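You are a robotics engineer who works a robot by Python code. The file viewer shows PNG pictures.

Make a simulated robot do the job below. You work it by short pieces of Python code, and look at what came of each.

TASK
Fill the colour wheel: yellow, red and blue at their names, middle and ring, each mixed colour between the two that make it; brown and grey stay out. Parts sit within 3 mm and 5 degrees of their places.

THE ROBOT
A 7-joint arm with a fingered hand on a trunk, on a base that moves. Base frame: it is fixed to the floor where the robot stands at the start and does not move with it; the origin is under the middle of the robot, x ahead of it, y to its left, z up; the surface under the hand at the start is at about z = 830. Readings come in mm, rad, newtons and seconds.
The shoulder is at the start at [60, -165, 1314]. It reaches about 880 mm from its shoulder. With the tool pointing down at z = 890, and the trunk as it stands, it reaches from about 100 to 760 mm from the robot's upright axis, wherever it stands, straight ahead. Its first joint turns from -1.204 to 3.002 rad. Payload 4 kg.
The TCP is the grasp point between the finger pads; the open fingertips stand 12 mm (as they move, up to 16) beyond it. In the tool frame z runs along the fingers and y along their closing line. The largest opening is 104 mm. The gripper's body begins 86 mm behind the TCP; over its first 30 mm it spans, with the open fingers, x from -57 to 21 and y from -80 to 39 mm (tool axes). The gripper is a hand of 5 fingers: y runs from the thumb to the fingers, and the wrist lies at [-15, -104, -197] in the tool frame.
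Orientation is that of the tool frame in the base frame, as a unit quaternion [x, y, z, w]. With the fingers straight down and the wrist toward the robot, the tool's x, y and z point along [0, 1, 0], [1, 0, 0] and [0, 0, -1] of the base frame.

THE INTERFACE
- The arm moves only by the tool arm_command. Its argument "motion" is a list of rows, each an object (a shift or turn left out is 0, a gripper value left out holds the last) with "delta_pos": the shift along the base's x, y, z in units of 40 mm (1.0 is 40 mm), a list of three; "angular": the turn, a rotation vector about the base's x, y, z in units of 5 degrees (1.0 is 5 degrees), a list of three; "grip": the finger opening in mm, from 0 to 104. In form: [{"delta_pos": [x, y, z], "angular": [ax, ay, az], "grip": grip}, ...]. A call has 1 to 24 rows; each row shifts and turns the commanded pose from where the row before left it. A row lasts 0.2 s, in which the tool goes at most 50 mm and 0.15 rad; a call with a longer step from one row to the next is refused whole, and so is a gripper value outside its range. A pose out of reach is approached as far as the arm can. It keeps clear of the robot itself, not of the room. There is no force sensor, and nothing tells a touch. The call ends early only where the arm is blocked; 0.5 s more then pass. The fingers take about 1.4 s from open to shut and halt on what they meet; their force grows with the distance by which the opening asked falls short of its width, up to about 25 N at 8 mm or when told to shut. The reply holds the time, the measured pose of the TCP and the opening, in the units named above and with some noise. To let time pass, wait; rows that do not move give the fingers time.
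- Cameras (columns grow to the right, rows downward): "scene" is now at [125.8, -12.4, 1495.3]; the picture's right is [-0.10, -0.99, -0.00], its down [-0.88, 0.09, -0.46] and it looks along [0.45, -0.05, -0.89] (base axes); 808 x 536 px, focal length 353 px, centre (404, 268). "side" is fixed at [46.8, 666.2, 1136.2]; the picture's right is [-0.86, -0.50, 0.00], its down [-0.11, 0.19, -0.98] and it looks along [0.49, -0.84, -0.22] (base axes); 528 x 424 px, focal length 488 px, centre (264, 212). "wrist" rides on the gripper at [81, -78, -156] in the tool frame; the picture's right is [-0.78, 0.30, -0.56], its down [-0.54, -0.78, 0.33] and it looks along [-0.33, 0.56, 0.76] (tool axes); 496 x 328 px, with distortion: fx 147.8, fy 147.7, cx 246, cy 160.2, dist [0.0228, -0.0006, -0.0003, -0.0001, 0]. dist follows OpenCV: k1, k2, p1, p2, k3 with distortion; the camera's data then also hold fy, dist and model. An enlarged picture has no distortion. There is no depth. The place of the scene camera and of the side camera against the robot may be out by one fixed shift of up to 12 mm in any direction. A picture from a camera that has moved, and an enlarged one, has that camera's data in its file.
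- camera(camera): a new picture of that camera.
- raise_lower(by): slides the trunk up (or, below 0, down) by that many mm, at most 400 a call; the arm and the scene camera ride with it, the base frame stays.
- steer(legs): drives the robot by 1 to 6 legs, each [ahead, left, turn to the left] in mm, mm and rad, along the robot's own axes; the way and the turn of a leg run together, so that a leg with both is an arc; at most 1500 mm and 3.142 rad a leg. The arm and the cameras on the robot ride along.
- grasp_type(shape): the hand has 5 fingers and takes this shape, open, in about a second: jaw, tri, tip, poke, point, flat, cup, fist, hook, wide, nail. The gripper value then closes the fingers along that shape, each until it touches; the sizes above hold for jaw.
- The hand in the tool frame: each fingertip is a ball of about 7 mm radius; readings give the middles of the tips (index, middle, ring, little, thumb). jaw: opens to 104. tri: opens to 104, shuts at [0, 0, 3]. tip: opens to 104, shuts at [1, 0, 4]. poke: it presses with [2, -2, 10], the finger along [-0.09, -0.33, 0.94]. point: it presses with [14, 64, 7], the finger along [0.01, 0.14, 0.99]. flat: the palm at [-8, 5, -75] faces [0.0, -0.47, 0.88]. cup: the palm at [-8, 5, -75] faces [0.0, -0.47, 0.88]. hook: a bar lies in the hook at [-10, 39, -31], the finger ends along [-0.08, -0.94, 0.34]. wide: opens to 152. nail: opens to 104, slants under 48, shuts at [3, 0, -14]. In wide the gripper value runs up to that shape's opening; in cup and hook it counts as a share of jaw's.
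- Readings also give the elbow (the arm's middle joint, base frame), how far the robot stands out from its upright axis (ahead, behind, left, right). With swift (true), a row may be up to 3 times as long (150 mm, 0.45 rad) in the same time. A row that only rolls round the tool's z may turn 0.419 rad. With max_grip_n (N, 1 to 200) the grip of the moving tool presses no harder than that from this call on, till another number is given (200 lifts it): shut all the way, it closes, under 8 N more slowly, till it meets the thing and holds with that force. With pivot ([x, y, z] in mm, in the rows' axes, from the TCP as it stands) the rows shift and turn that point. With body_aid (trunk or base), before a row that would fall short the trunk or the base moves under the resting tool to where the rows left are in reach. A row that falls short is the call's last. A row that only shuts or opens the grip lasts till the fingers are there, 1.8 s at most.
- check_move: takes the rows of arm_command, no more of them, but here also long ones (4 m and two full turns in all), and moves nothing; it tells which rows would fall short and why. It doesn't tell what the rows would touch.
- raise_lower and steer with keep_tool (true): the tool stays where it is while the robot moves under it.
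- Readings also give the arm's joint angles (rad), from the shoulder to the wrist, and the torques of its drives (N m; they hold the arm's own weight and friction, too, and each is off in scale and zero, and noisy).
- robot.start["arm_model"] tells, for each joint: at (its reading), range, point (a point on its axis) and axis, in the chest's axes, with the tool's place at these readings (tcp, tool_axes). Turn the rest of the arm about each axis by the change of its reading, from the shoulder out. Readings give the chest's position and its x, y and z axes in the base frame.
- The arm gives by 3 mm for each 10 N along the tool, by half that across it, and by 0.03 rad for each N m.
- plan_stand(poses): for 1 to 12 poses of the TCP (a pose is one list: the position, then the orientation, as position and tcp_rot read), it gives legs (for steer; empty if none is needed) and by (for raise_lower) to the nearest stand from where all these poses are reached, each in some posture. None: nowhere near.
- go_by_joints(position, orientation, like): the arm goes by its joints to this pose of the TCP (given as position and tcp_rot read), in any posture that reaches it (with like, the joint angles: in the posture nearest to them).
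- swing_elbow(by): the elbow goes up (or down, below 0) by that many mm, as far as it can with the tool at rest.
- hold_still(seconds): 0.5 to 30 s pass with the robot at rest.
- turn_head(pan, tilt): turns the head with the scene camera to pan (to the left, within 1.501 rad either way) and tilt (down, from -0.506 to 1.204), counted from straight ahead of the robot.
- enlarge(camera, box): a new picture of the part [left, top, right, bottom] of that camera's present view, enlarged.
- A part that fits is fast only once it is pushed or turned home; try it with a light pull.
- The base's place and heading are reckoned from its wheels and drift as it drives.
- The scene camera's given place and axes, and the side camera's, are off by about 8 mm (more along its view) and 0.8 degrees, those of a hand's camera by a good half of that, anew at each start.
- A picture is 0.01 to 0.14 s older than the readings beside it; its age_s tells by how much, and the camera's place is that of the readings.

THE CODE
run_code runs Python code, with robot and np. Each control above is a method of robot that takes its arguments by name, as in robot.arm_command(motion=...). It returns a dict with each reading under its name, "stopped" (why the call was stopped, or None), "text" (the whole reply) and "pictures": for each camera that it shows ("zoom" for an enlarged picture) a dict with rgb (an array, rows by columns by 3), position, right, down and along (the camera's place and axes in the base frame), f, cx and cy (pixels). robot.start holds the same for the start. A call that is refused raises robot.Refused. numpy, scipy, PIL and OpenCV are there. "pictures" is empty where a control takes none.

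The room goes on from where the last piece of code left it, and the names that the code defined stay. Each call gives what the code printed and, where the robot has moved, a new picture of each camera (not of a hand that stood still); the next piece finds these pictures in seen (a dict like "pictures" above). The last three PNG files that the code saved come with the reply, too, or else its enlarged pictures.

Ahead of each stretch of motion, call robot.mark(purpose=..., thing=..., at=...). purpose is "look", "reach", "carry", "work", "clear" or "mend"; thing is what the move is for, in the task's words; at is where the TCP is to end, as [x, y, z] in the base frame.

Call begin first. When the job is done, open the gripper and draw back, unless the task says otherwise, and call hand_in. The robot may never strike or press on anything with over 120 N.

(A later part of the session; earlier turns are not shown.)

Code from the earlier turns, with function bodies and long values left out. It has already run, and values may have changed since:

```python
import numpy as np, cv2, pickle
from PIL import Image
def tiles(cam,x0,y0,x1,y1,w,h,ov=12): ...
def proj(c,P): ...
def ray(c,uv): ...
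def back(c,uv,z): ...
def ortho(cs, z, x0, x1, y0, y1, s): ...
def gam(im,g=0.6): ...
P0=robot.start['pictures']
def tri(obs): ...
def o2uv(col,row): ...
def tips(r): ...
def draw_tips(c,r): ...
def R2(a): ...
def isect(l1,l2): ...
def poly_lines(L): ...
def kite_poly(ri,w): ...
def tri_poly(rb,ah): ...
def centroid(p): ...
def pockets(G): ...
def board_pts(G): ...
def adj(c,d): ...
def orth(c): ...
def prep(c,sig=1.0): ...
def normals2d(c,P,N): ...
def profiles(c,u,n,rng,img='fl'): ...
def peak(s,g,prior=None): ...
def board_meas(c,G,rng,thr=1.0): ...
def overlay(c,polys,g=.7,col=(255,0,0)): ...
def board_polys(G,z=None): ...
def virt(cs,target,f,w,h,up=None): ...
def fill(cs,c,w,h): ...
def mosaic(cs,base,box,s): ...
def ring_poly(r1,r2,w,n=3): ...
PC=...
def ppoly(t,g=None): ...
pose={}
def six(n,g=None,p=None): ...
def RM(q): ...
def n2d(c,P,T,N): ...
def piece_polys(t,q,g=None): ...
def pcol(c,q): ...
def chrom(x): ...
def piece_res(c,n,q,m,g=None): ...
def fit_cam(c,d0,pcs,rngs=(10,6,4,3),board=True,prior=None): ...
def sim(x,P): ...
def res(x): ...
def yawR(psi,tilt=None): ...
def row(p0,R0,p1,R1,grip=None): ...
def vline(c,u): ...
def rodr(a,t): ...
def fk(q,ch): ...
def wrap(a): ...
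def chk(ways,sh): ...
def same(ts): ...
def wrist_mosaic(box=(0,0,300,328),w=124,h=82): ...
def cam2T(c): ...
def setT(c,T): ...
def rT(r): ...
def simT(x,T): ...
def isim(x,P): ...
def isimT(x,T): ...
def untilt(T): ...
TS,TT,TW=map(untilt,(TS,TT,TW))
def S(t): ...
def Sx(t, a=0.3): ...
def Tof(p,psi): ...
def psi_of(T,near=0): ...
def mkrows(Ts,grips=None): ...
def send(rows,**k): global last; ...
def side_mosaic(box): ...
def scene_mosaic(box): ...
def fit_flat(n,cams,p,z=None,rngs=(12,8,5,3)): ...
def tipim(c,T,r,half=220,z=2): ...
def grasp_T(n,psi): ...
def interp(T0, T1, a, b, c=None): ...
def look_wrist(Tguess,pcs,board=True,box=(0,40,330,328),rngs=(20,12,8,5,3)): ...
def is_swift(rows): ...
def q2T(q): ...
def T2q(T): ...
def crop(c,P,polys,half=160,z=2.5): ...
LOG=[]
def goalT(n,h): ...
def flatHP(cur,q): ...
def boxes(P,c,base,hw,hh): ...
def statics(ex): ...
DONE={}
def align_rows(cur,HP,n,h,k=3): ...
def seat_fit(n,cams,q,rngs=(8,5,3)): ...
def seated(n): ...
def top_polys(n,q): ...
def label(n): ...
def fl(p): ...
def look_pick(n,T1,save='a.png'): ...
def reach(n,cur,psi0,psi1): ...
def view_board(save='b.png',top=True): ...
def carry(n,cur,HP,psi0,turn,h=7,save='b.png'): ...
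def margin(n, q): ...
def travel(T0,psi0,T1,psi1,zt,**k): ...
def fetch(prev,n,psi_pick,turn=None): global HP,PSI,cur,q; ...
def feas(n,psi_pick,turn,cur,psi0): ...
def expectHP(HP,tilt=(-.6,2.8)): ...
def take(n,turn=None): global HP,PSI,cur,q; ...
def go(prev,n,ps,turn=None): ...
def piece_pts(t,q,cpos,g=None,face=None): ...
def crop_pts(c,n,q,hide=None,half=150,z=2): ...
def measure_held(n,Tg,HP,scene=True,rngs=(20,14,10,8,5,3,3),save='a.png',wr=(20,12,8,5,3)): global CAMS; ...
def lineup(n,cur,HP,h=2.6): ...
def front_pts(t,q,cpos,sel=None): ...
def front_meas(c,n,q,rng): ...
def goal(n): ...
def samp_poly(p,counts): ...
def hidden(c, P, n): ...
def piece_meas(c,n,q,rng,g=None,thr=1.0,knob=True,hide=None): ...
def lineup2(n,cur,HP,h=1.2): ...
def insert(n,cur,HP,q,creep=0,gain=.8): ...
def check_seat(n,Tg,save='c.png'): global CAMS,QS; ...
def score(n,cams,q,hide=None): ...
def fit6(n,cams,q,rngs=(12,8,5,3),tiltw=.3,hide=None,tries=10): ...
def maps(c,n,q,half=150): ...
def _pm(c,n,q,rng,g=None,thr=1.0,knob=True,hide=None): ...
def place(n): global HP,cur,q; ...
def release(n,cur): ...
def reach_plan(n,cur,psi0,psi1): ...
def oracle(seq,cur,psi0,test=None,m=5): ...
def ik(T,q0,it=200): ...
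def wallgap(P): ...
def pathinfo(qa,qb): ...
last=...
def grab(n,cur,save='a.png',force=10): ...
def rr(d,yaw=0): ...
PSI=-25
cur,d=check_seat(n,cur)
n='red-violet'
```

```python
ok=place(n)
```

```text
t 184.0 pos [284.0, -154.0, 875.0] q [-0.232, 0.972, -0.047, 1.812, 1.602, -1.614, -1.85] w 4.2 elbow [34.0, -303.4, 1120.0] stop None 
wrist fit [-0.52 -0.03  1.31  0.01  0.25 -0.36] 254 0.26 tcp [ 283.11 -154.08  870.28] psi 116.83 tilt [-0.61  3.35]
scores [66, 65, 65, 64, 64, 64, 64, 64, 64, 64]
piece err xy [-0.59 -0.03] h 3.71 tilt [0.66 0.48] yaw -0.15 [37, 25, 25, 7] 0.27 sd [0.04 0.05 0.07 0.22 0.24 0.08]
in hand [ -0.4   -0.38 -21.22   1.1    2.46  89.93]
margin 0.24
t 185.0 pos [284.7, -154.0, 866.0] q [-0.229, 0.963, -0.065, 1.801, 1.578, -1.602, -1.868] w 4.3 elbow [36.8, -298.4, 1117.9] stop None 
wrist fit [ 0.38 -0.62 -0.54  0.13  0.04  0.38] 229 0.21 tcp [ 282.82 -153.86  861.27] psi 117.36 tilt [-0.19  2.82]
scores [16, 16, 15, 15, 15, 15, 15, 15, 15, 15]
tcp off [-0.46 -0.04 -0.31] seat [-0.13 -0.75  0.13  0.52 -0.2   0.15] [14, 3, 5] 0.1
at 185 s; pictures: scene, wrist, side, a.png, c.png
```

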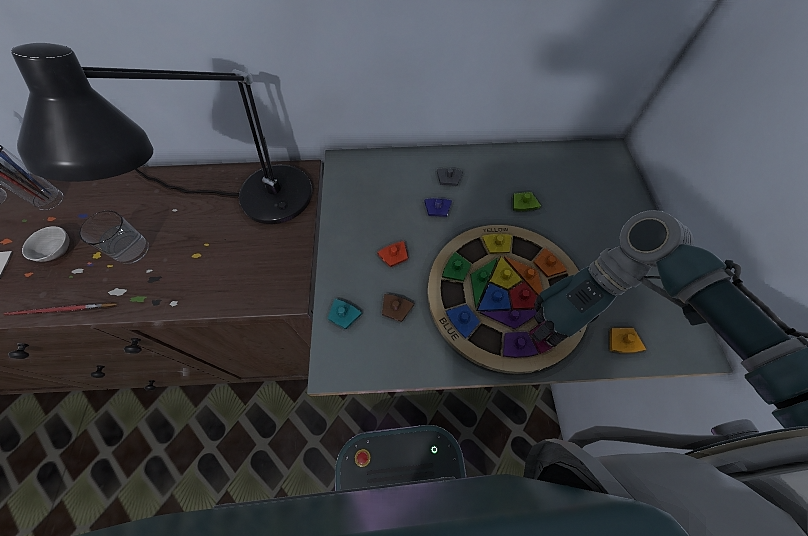

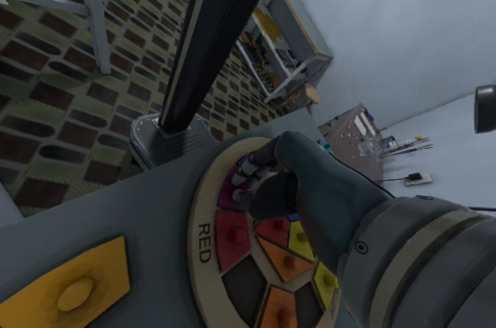

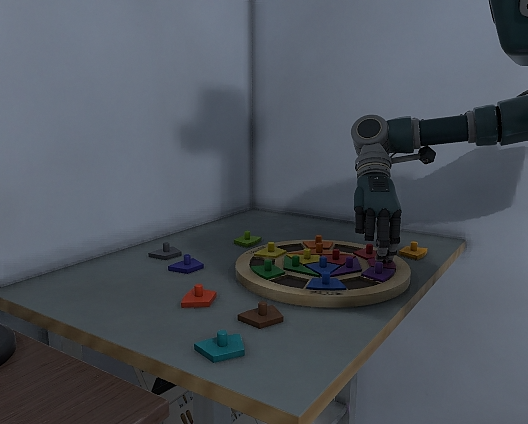

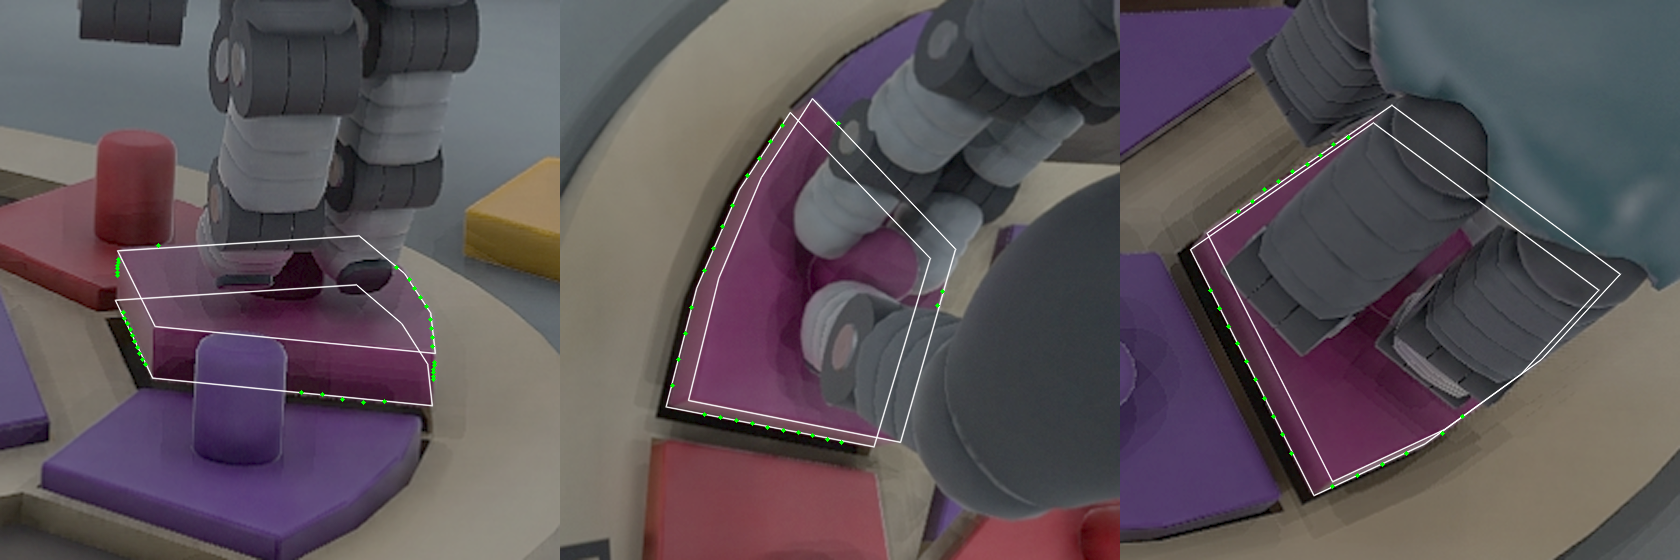

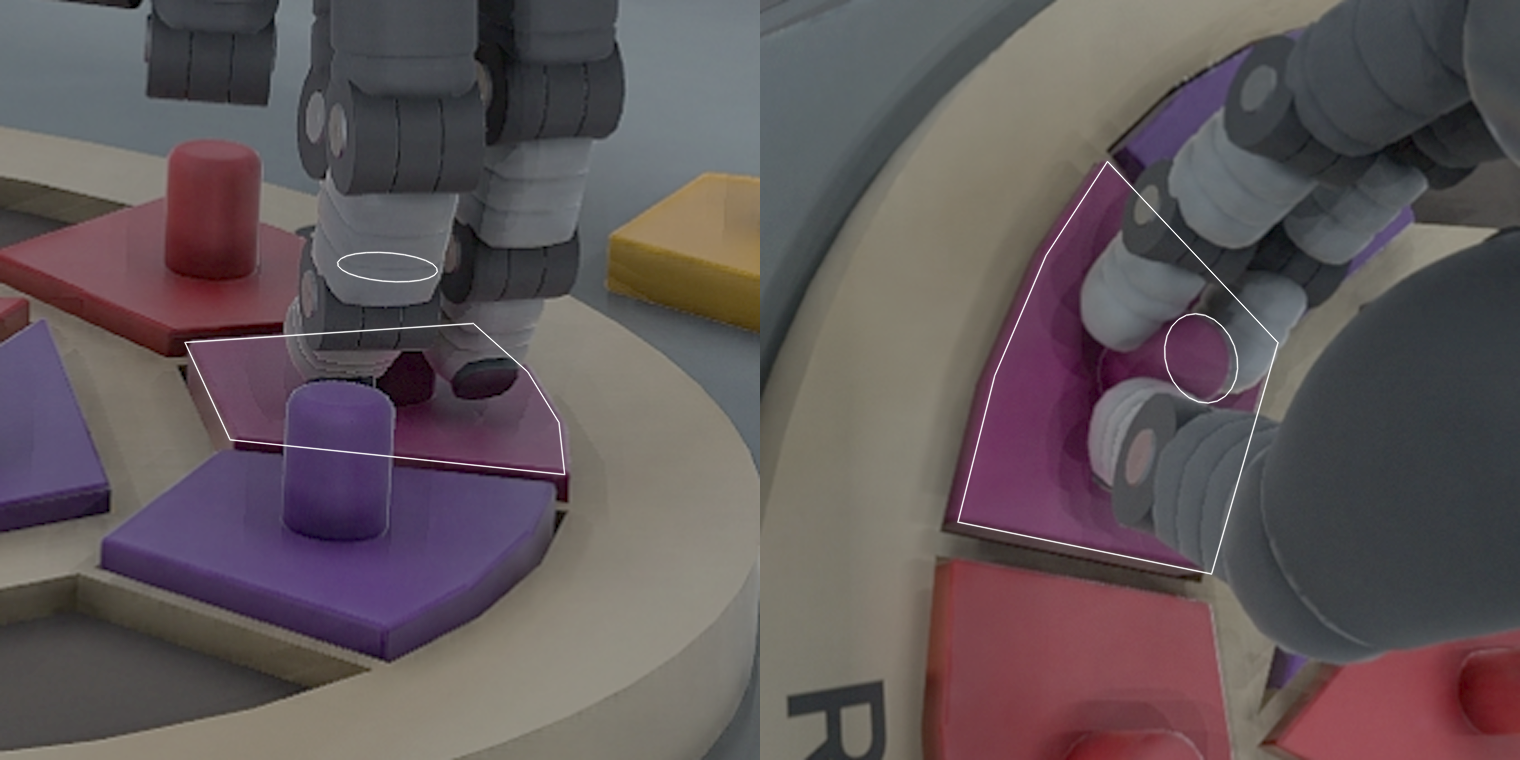

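```python
def look_pick(n,T1,save='a.png'):
    q=six(n);cs=side_mosaic(boxes(q[:3]+[0,0,25],TS,P0['side'],44,35))
    p,nn,e=fit_flat(n,[cs],pose[n],rngs=(8,5,3));still=np.sum(nn)>25 and e<.6 and np.linalg.norm((p-pose[n])[:2])<2
    lm={k:v for k,v in statics(None if still else n).items() if k not in DONE}
    cw,cur=look_wrist(T1,lm);LOG.append((cur.copy(),last));cams=[cs,cw]
    p,nn,e=fit_flat(n,cams,pose[n],rngs=(8,5,3));print(n,still,'moved by',p-pose[n],nn,e,'tcp off',cur[:3,3]-T1[:3,3])
    ok=np.sum(nn)>45 and e<.6 and np.linalg.norm((p-pose[n])[:2])<2
    Image.fromarray(np.hstack([crop(c,q[:3]+[0,0,20],piece_polys(PC[n][0],q),200,1.5) for c in cams])).save(save)
    if ok: pose[n]=p
    return cur,ok
n='red-orange';e=oracle([(n,98,-113)],cur,psi_of(cur,PSI),True,m=10);print(e)
if not e: ok=go('red-violet',n,98)
```

```text
None
t 186.5 pos [283.3, -153.0, 865.8] q [-0.229, 0.962, -0.066, 1.799, 1.578, -1.602, -1.868] w 31.4 elbow [34.2, -300.1, 1119.3] stop None 
t 189.6 pos [490.6, 101.8, 874.7] q [0.506, 0.363, -0.559, 1.461, 1.152, -1.499, -1.211] w 32.7 elbow [228.5, -132.4, 1040.7] stop None 
wrist fit [ 0.55  0.49  0.81 -0.29 -0.02  0.03] 234 0.24 tcp [493.52 106.12 869.39] psi 98.03 tilt [ 0.02 -0.29]
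red-orange True moved by [-0.08 -0.    0.16] [55, 37] 0.25 tcp off [ 0.56 -0.29  0.39]
t 191.9 pos [491.3, 102.3, 852.0] q [0.487, 0.353, -0.564, 1.408, 1.15, -1.457, -1.264] w 7.6 elbow [224.2, -130.6, 1036.0] stop None 
[[8.9, 9.7, 3.3], [-8.1, 10.7, 4.4], [-0.2, -11.1, 3.6]]
wrist fit [-0.14 -1.21 -2.01  0.3  -0.01 -0.02] 184 0.33 tcp [492.82 106.   846.75] psi 98.01 tilt [0.01 0.3 ]
scores [53, 52, 52, 52, 52, 51, 51, 51, 51, 51]
gripped [-0.57 -0.64  0.53 -0.06  1.83 -1.  ] [44, 27, 10] 0.33 tcp off [-0.07 -0.41 -1.54]
in hand [  0.14   0.25 -19.73   1.88   0.09 -78.59]
t 195.6 pos [374.1, -209.9, 878.0] q [-0.408, 0.33, 0.396, 2.115, 0.386, -1.121, 0.115] w 5.4 elbow [-50.0, -142.7, 1012.6] stop None swift
wrist fit [ 2.52 -0.38  1.46  0.01  0.3  -0.19] 329 0.22 tcp [ 375.28 -211.94  873.22] psi -14.72 tilt [ 2.56 -0.12]
scores [69, 68, 68, 68, 68, 68, 68, 67, 67, 67]
piece err xy [2.68 0.2 ] h 8.09 tilt [ 1.05 -1.42] yaw 1.22 [47, 22, 12, 19] 0.34 sd [0.04 0.06 0.06 0.16 0.14 0.16]
in hand [  0.47   0.56 -19.8    0.84   1.4  -77.21]
at 196 s; pictures: scene, wrist, side, a.png, b.png
```

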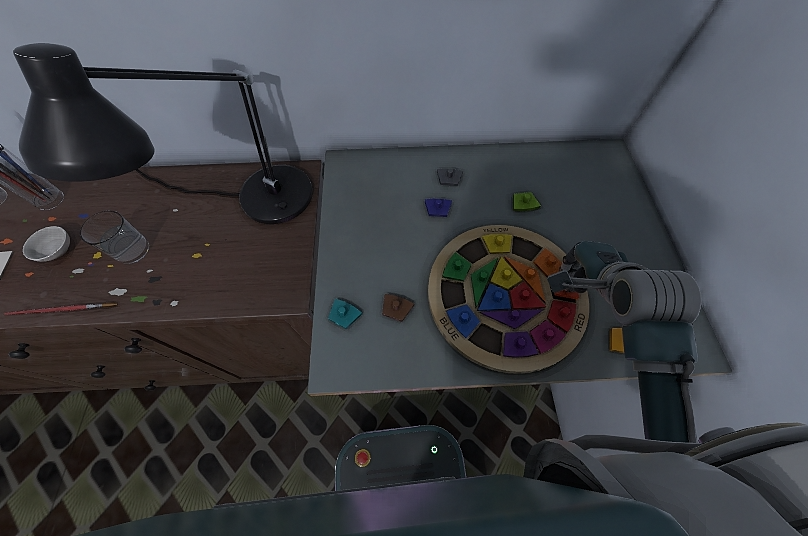

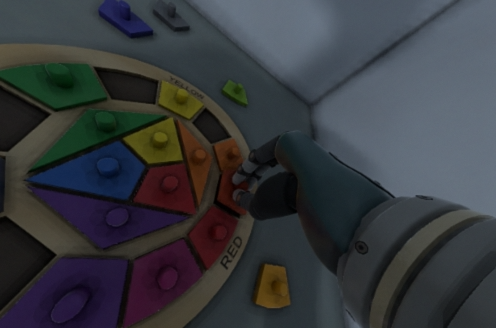

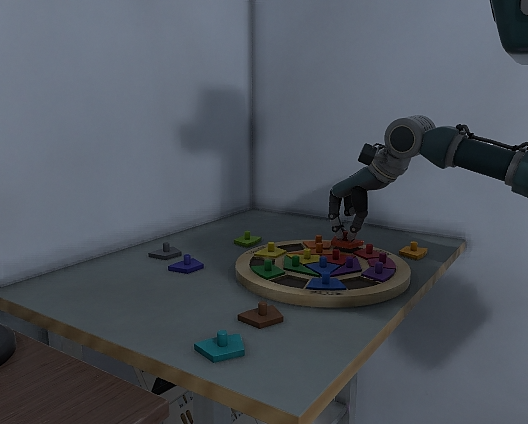

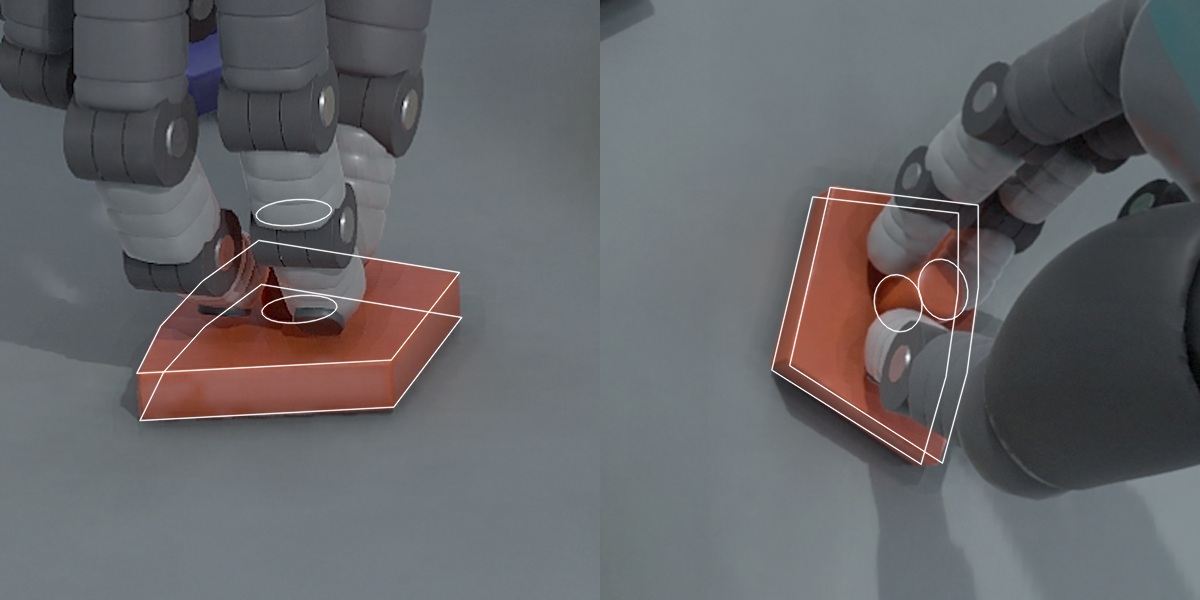

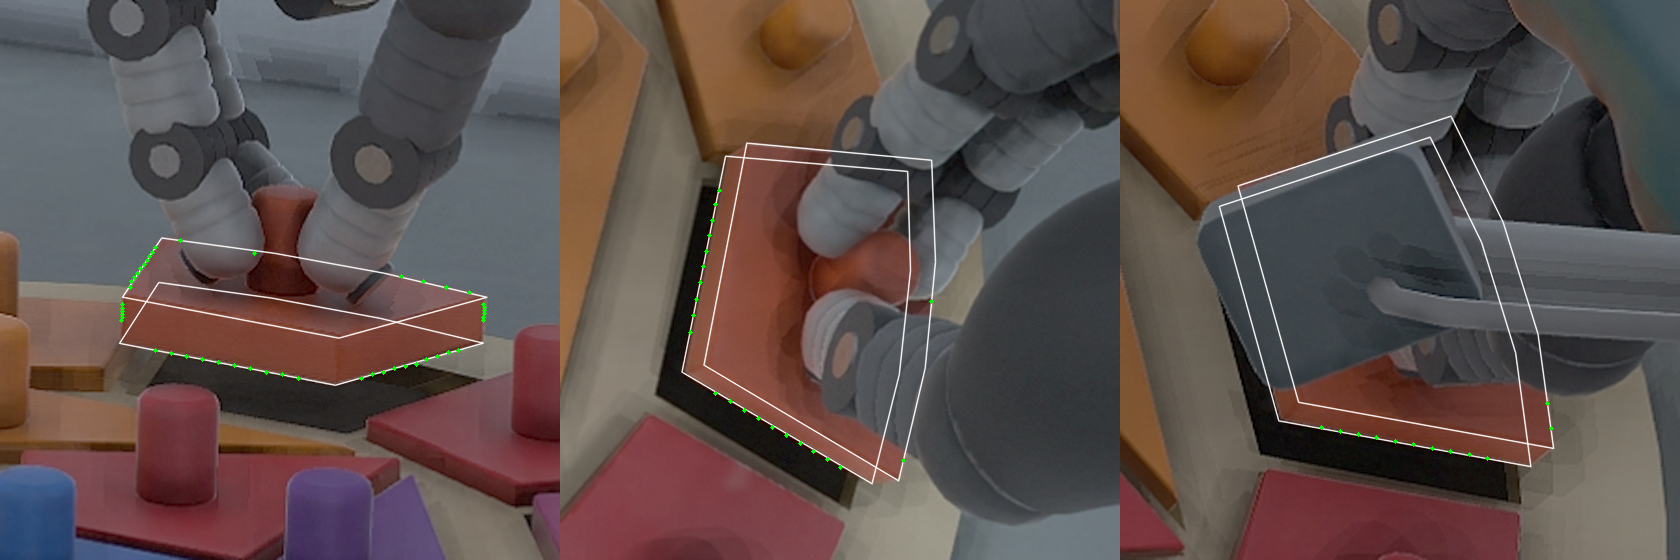

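```python
ok=place(n)
```

```text
t 196.7 pos [371.4, -209.9, 873.3] q [-0.403, 0.318, 0.382, 2.114, 0.335, -1.141, 0.134] w 5.4 elbow [-47.3, -134.3, 1011.2] stop None 
wrist fit [-1.46 -0.3   0.11  0.04 -0.02  0.04] 317 0.21 tcp [ 371.76 -211.91  867.83] psi -15.86 tilt [ 1.14 -1.16]
scores [61, 61, 61, 61, 61, 61, 61, 61, 61, 60]
piece err xy [-1.41 -0.19] h 2.74 tilt [0.41 0.85] yaw -0.51 [37, 26, 15, 17] 0.37 sd [0.04 0.06 0.06 0.15 0.15 0.16]
in hand [  0.4    0.5  -19.73   0.97   2.35 -77.75]
margin -0.62
t 197.6 pos [371.5, -210.4, 865.1] q [-0.414, 0.311, 0.374, 2.098, 0.332, -1.098, 0.117] w 5.5 elbow [-53.0, -131.5, 1012.8] stop None 
wrist fit [ 0.32  0.25  0.48 -0.09  0.12  0.13] 309 0.2 tcp [ 372.52 -211.54  860.59] psi -15.05 tilt [ 1.89 -1.64]
scores [30, 30, 30, 29, 29, 29, 29, 28, 28, 17]
tcp off [0.22 0.13 0.52] seat [-0.6   0.64  0.89 -0.01  0.3   0.15] [20, 6, 20] 0.26
at 198 s; pictures: scene, wrist, side, a.png, c.png
```

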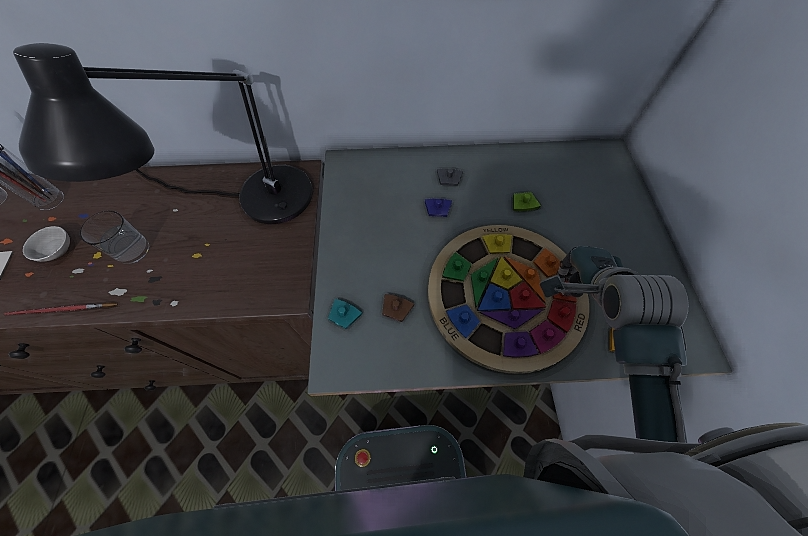

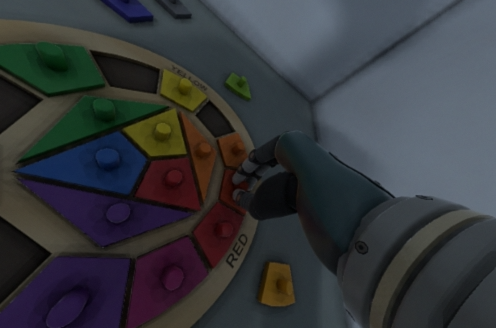

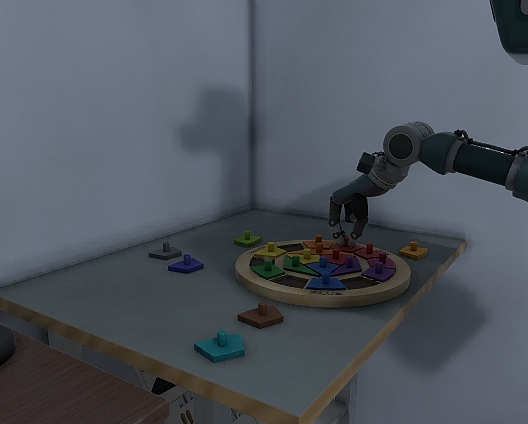

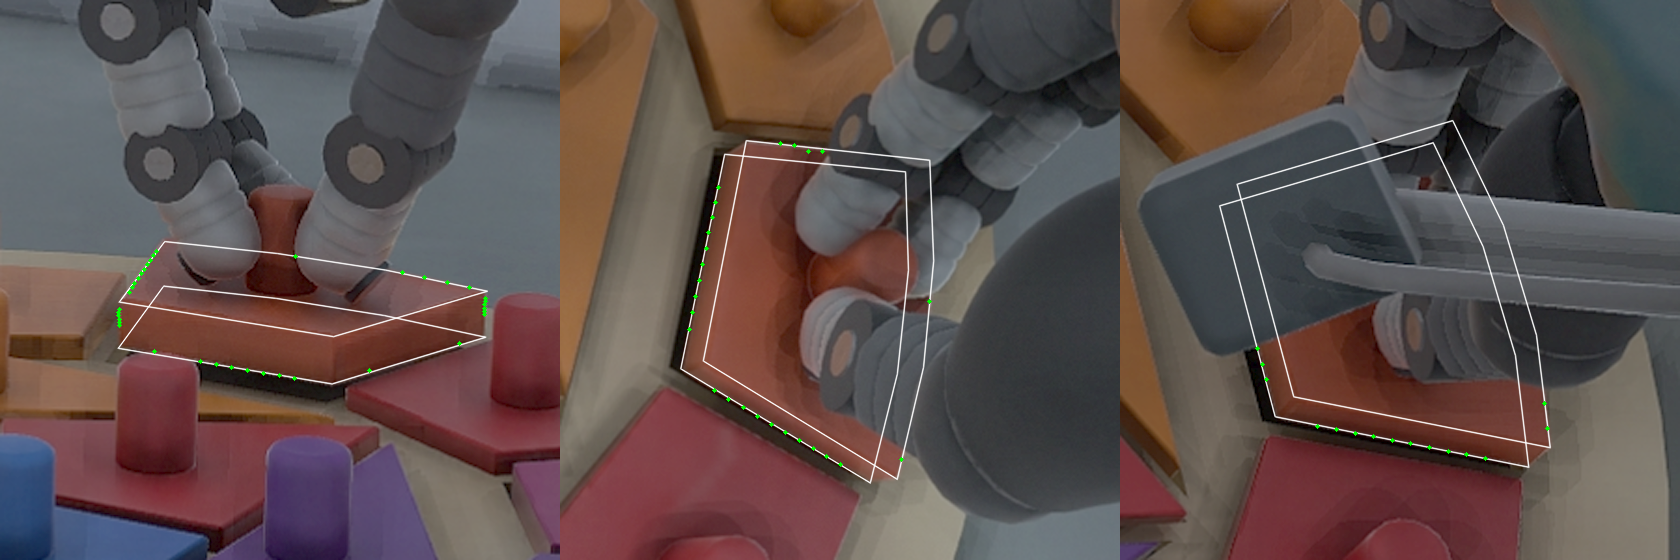

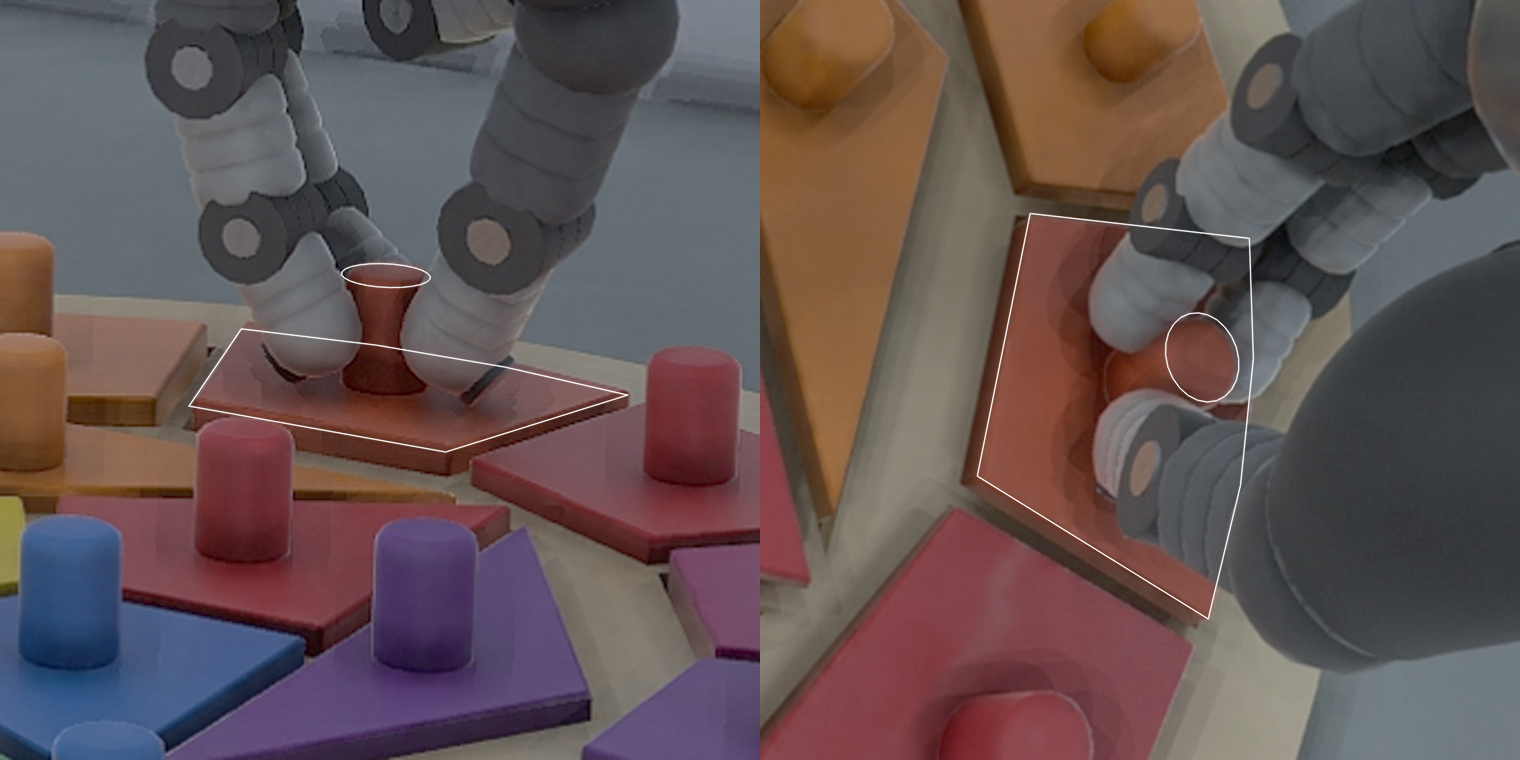

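```python
n='blue-green';e=oracle([(n,-8,121)],cur,psi_of(cur,PSI),True,m=10);print(e)
if not e: ok=go('red-orange',n,-8)
```

```text
None
t 199.1 pos [371.4, -210.3, 865.0] q [-0.414, 0.311, 0.374, 2.098, 0.332, -1.098, 0.117] w 26.3 elbow [-53.0, -131.5, 1012.8] stop None 
t 203.1 pos [370.7, 212.1, 872.8] q [-0.005, 0.051, -0.88, 1.983, -0.513, -1.573, 0.93] w 31.9 elbow [68.9, -24.5, 976.6] stop None 
wrist fit [ 1.15  1.44 -0.77 -0.23  0.09 -0.43] 149 0.14 tcp [370.98 217.47 868.48] psi -8.43 tilt [-0.09 -0.23]
blue-green True moved by [ 0.   -0.06  0.08] [55, 35] 0.29 tcp off [ 0.22  0.32 -0.52]
t 205.9 pos [369.3, 210.9, 853.8] q [-0.023, 0.066, -0.873, 1.943, -0.51, -1.508, 0.96] w 6.1 elbow [61.0, -31.8, 976.0] stop None 
[[9.4, 9.0, 3.9], [-9.6, 6.9, 2.5], [-0.3, -8.7, 1.5]]
wrist fit [-0.87 -2.    1.08  0.31  0.07  0.19] 110 0.13 tcp [369.98 216.16 848.81] psi -8.24 tilt [-0.08  0.31]
scores [56, 56, 56, 56, 56, 56, 55, 54, 52, 51]
gripped [ 0.58  0.44 -0.16  0.64  1.18  4.  ] [44, 28, 20] 0.33 tcp off [-0.79 -0.93  0.52]
in hand [  1.6    1.13 -22.47   0.17   1.14 -21.92]
t 210.0 pos [386.7, 1.8, 877.0] q [0.45, 0.866, -0.801, 1.74, 1.6, -1.326, -1.386] w 5.9 elbow [173.1, -273.3, 1111.2] stop None swift
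wrist fit [ 0.37  1.83 -1.03  0.14  0.32  0.18] 256 0.23 tcp [386.67   3.69 873.71] psi 108.95 tilt [-1.8   2.59]
scores [76, 76, 76, 76, 76, 76, 76, 76, 76, 75]
piece err xy [-0.77  1.37] h 6.17 tilt [-0.84 -0.22] yaw 2.39 [47, 27, 25, 11] 0.25 sd [0.03 0.04 0.03 0.11 0.1  0.12]
in hand [  0.05   1.04 -22.21  -0.79   3.9  -19.71]
at 210 s; pictures: scene, wrist, side, a.png, b.png
```

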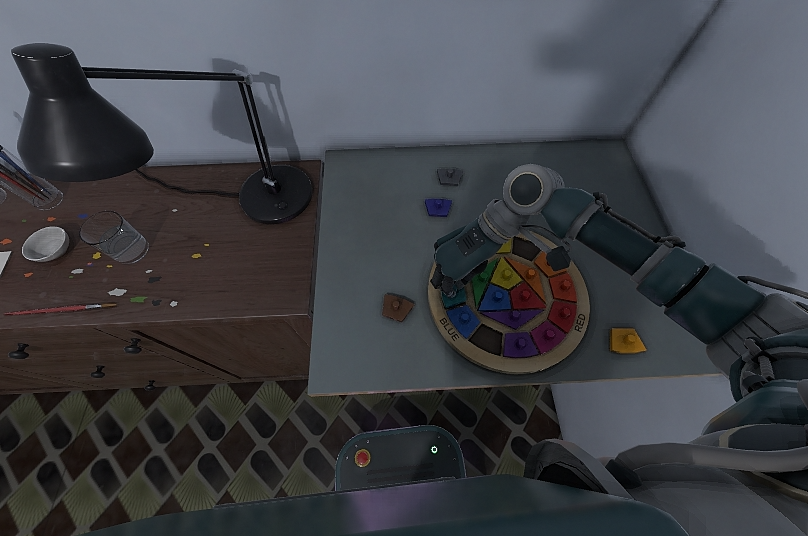

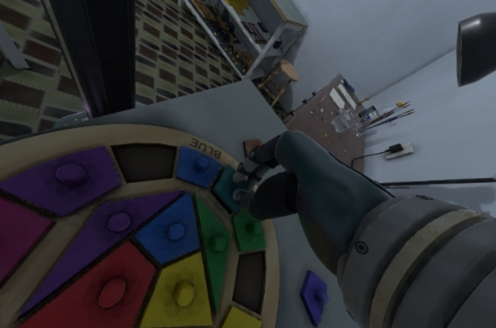

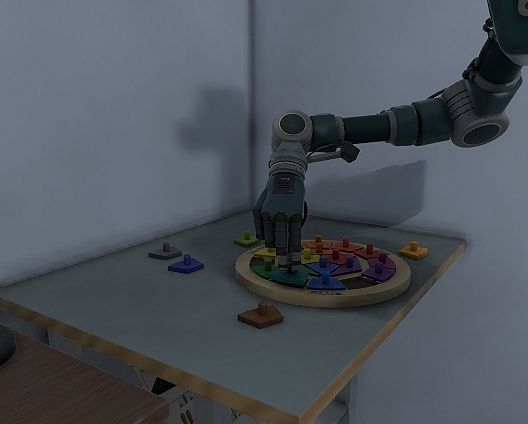

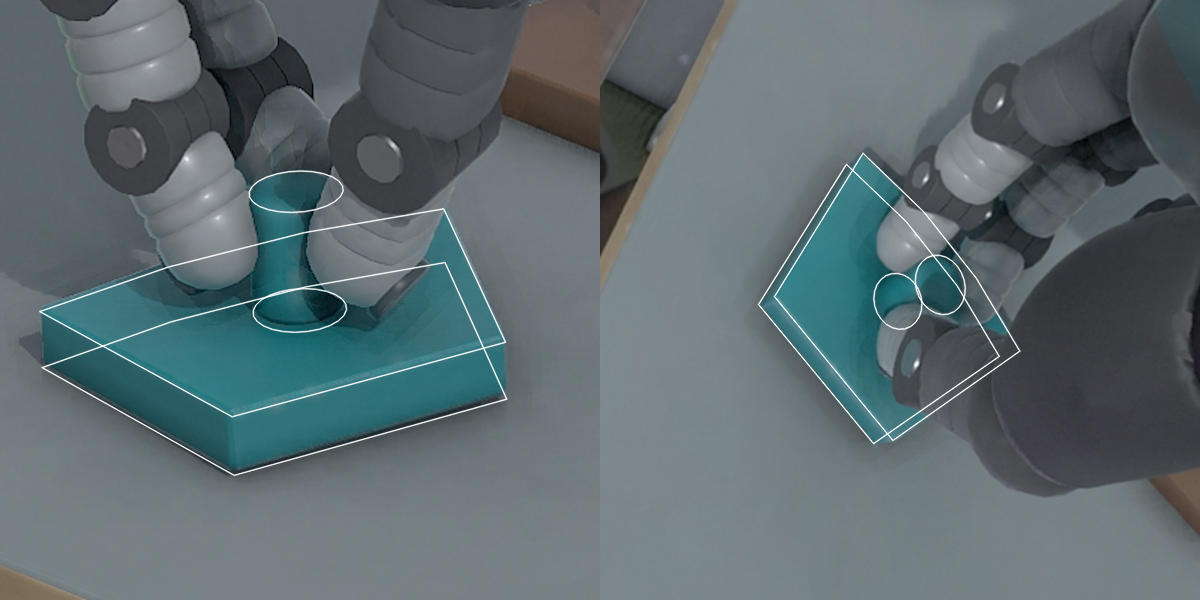

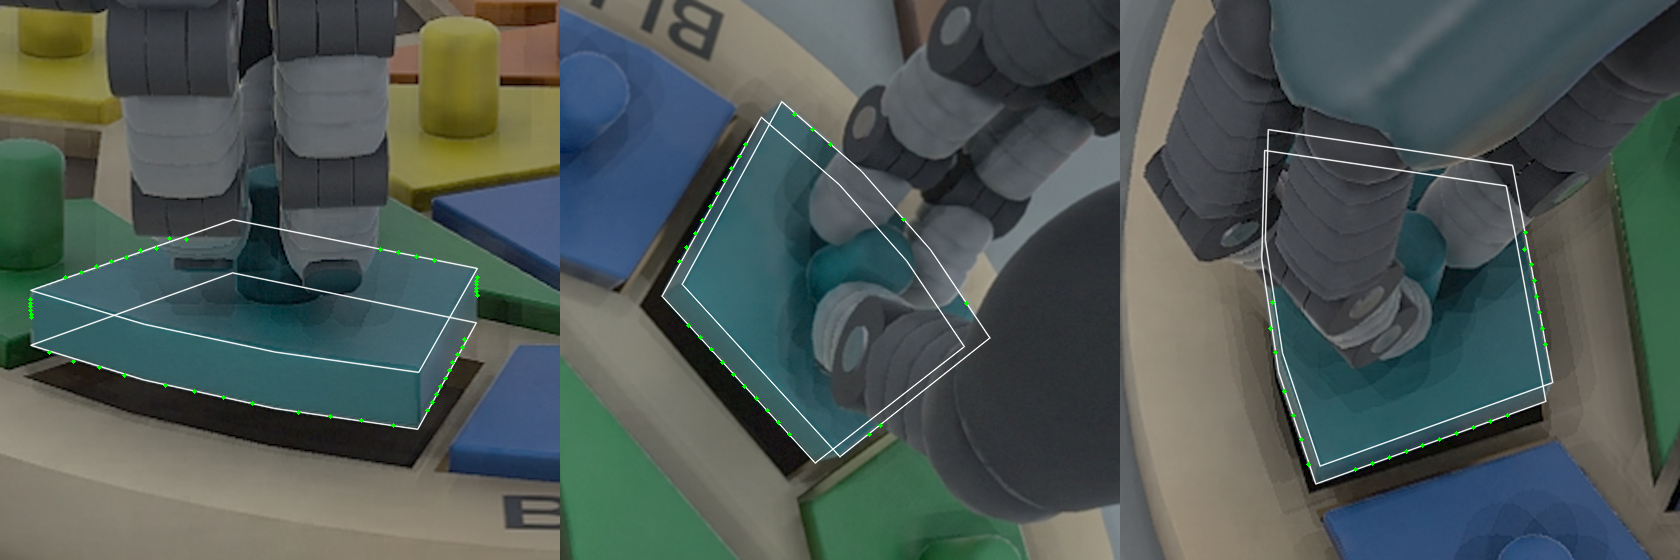

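```python
ok=place(n)
```

```text
t 211.0 pos [388.3, -0.5, 875.7] q [0.426, 0.876, -0.784, 1.733, 1.618, -1.292, -1.389] w 5.9 elbow [167.3, -274.0, 1111.6] stop None 
wrist fit [-0.14 -1.56  0.12  0.25 -0.2   0.03] 260 0.25 tcp [387.82   1.07 870.87] psi 106.62 tilt [-1.68  3.76]
scores [71, 71, 71, 71, 71, 71, 71, 71, 71, 71]
piece err xy [ 0.46 -0.62] h 3.2 tilt [ 0.3  -0.28] yaw 0.01 [45, 27, 25, 10] 0.31 sd [0.04 0.04 0.03 0.11 0.09 0.13]
in hand [  0.15   0.95 -22.37  -0.89   3.87 -19.72]
margin 0.24
t 212.0 pos [387.3, 0.9, 867.5] q [0.426, 0.862, -0.792, 1.712, 1.604, -1.29, -1.398] w 6.7 elbow [172.2, -269.4, 1108.1] stop None 
wrist fit [-0.09  0.62 -0.17 -0.07 -0.16  0.11] 251 0.3 tcp [387.81   2.09 862.51] psi 106.7 tilt [-1.8   3.38]
scores [27, 27, 27, 27, 27, 27, 27, 27, 27, 27]
tcp off [ 0.16  0.52 -0.16] seat [ 0.62  0.16  0.04 -0.49 -0.35 -1.22] [16, 7, 12] 0.15
at 212 s; pictures: scene, wrist, side, a.png, c.png
```

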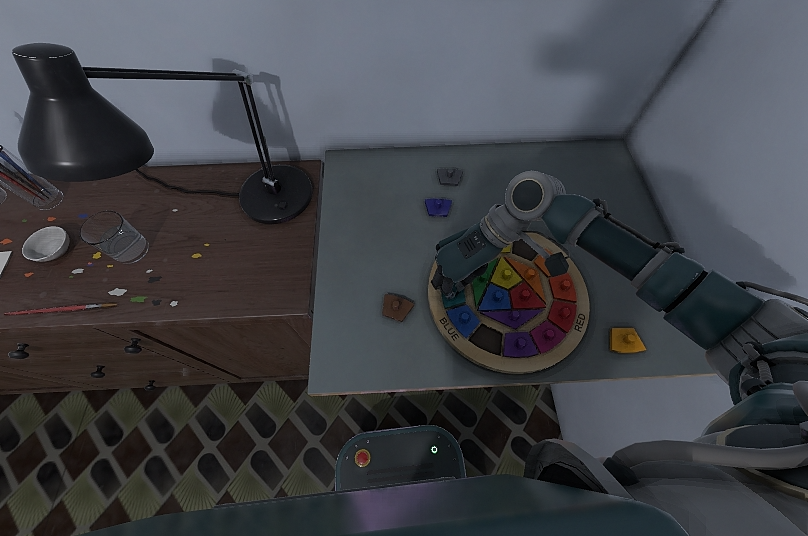

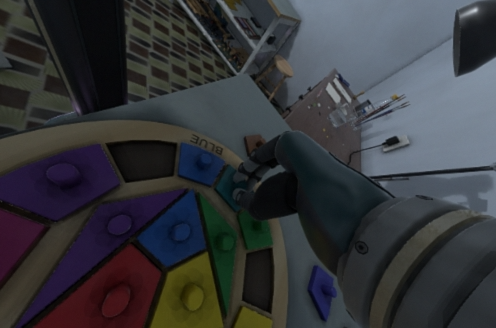

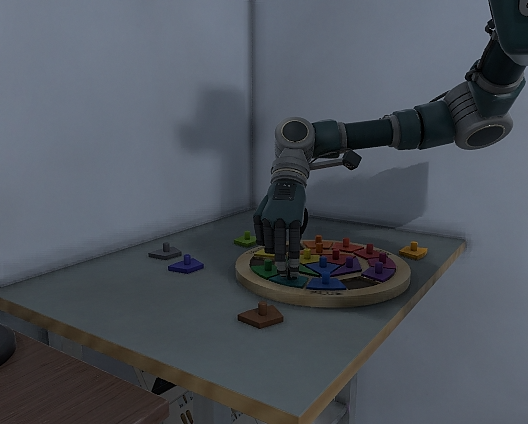

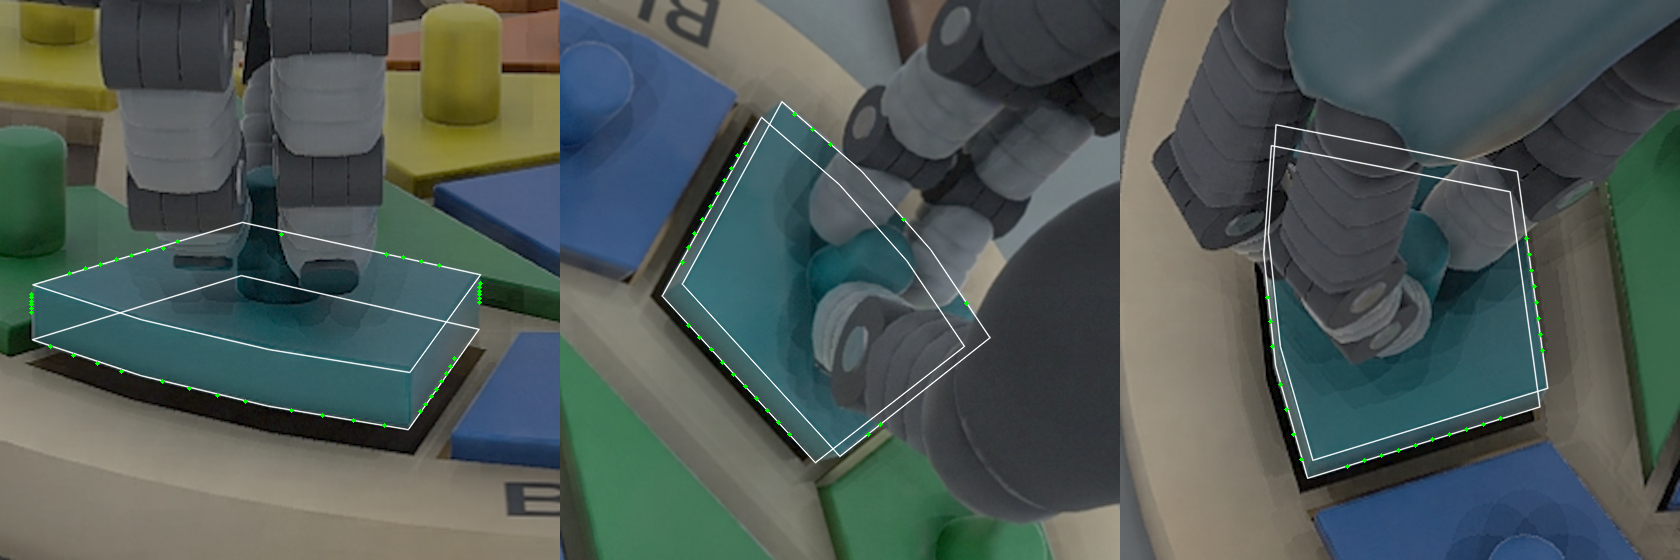

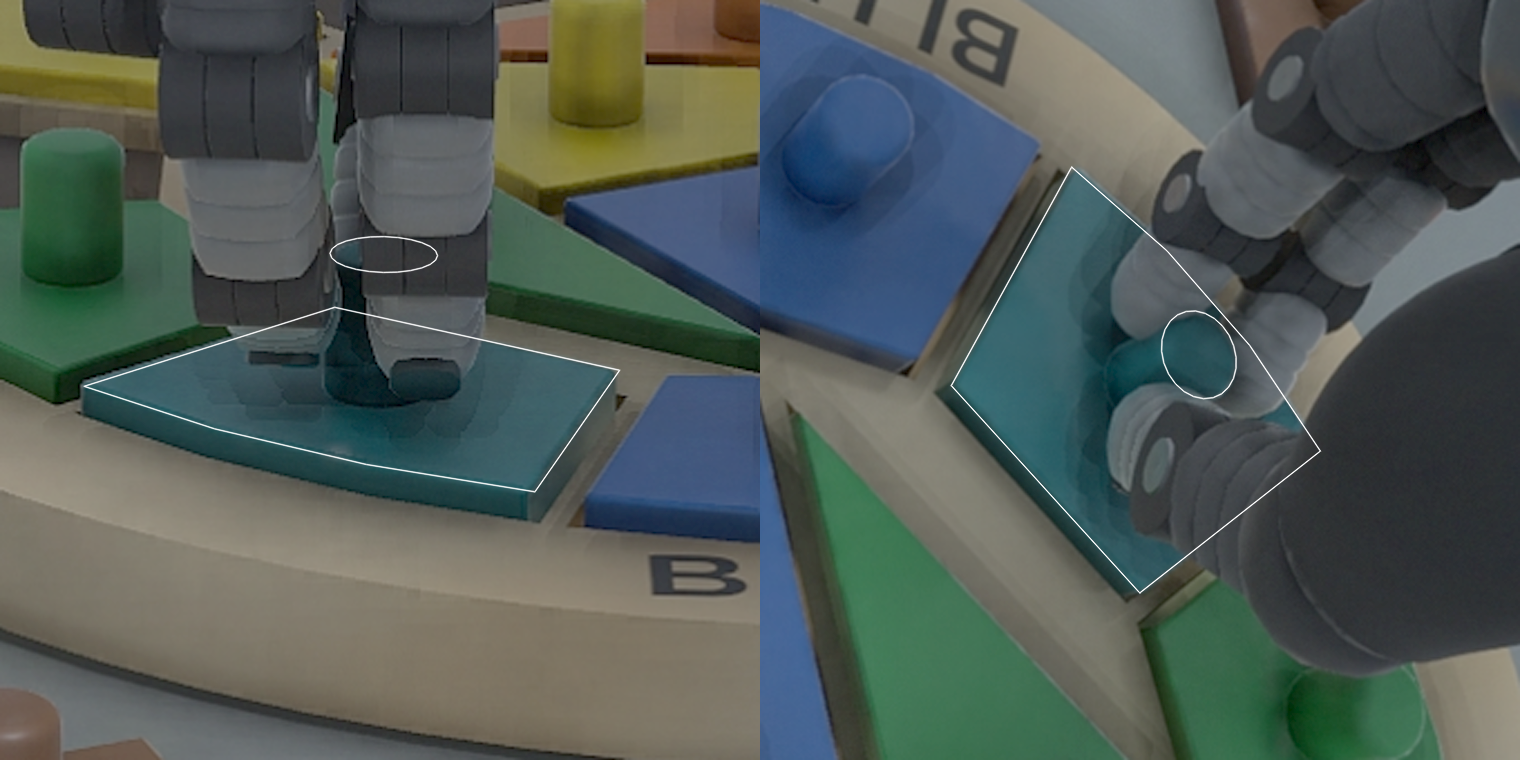

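```python
n='yellow-green';e=oracle([(n,58,-154)],cur,psi_of(cur,PSI),True,m=10);print(e)
if not e: ok=go('blue-green',n,58)
```

```text
None
t 213.5 pos [387.4, -0.4, 865.9] q [0.424, 0.862, -0.792, 1.714, 1.602, -1.288, -1.396] w 24.6 elbow [172.2, -269.4, 1108.1] stop None 
t 217.0 pos [595.8, -202.6, 873.5] q [0.723, 0.757, -0.616, 0.897, 1.571, -1.183, -1.286] w 33.1 elbow [243.8, -250.6, 1134.5] stop None 
wrist fit [ 2.66 -2.78 -0.15  0.25  0.39  0.01] 253 0.26 tcp [ 599.5  -203.11  868.21] psi 58.01 tilt [-0.39  0.25]
yellow-green True moved by [-0.01  0.02 -0.15] [63, 34] 0.24 tcp off [ 1.56 -2.05 -0.79]
t 219.4 pos [593.3, -199.0, 853.1] q [0.695, 0.74, -0.613, 0.883, 1.562, -1.143, -1.311] w 3.8 elbow [239.8, -241.9, 1124.8] stop None 
[[8.1, 7.1, 3.8], [-8.9, 10.7, 3.3], [-0.5, -10.4, 2.6]]
wrist fit [-1.45  2.94  0.26 -0.29 -0.21 -0.23] 208 0.28 tcp [ 597.15 -199.36  848.83] psi 57.78 tilt [ 0.21 -0.3 ]
scores [59, 59, 59, 59, 59, 58, 58, 58, 58, 57]
gripped [ 1.71  0.92  0.03  0.1  -0.11 -2.68] [47, 25, 22] 0.35 tcp off [-0.79  1.68  0.54]
in hand [  1.14  -2.69 -22.32   0.29  -0.28 120.39]
t 224.6 pos [476.1, -55.5, 879.1] q [0.246, -0.042, -0.202, 1.646, -0.737, -1.983, 1.564] w 4.4 elbow [159.4, -4.9, 988.0] stop None swift
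wrist fit [-0.43 -0.71 -1.09 -0.27  0.34 -0.04] 288 0.26 tcp [477.22 -56.02 874.45] psi -93.54 tilt [ 0.08 -3.1 ]
scores [53, 53, 53, 53, 52, 52, 52, 52, 52, 22]
piece err xy [-1.08 -1.57] h 6.68 tilt [ 1.54 -0.93] yaw 5.58 [34, 23, 19, 10] 0.33 sd [0.06 0.07 0.08 0.24 0.26 0.11]
in hand [  0.22  -2.49 -22.43   0.56   4.68 125.97]
at 225 s; pictures: scene, wrist, side, a.png, b.png
```

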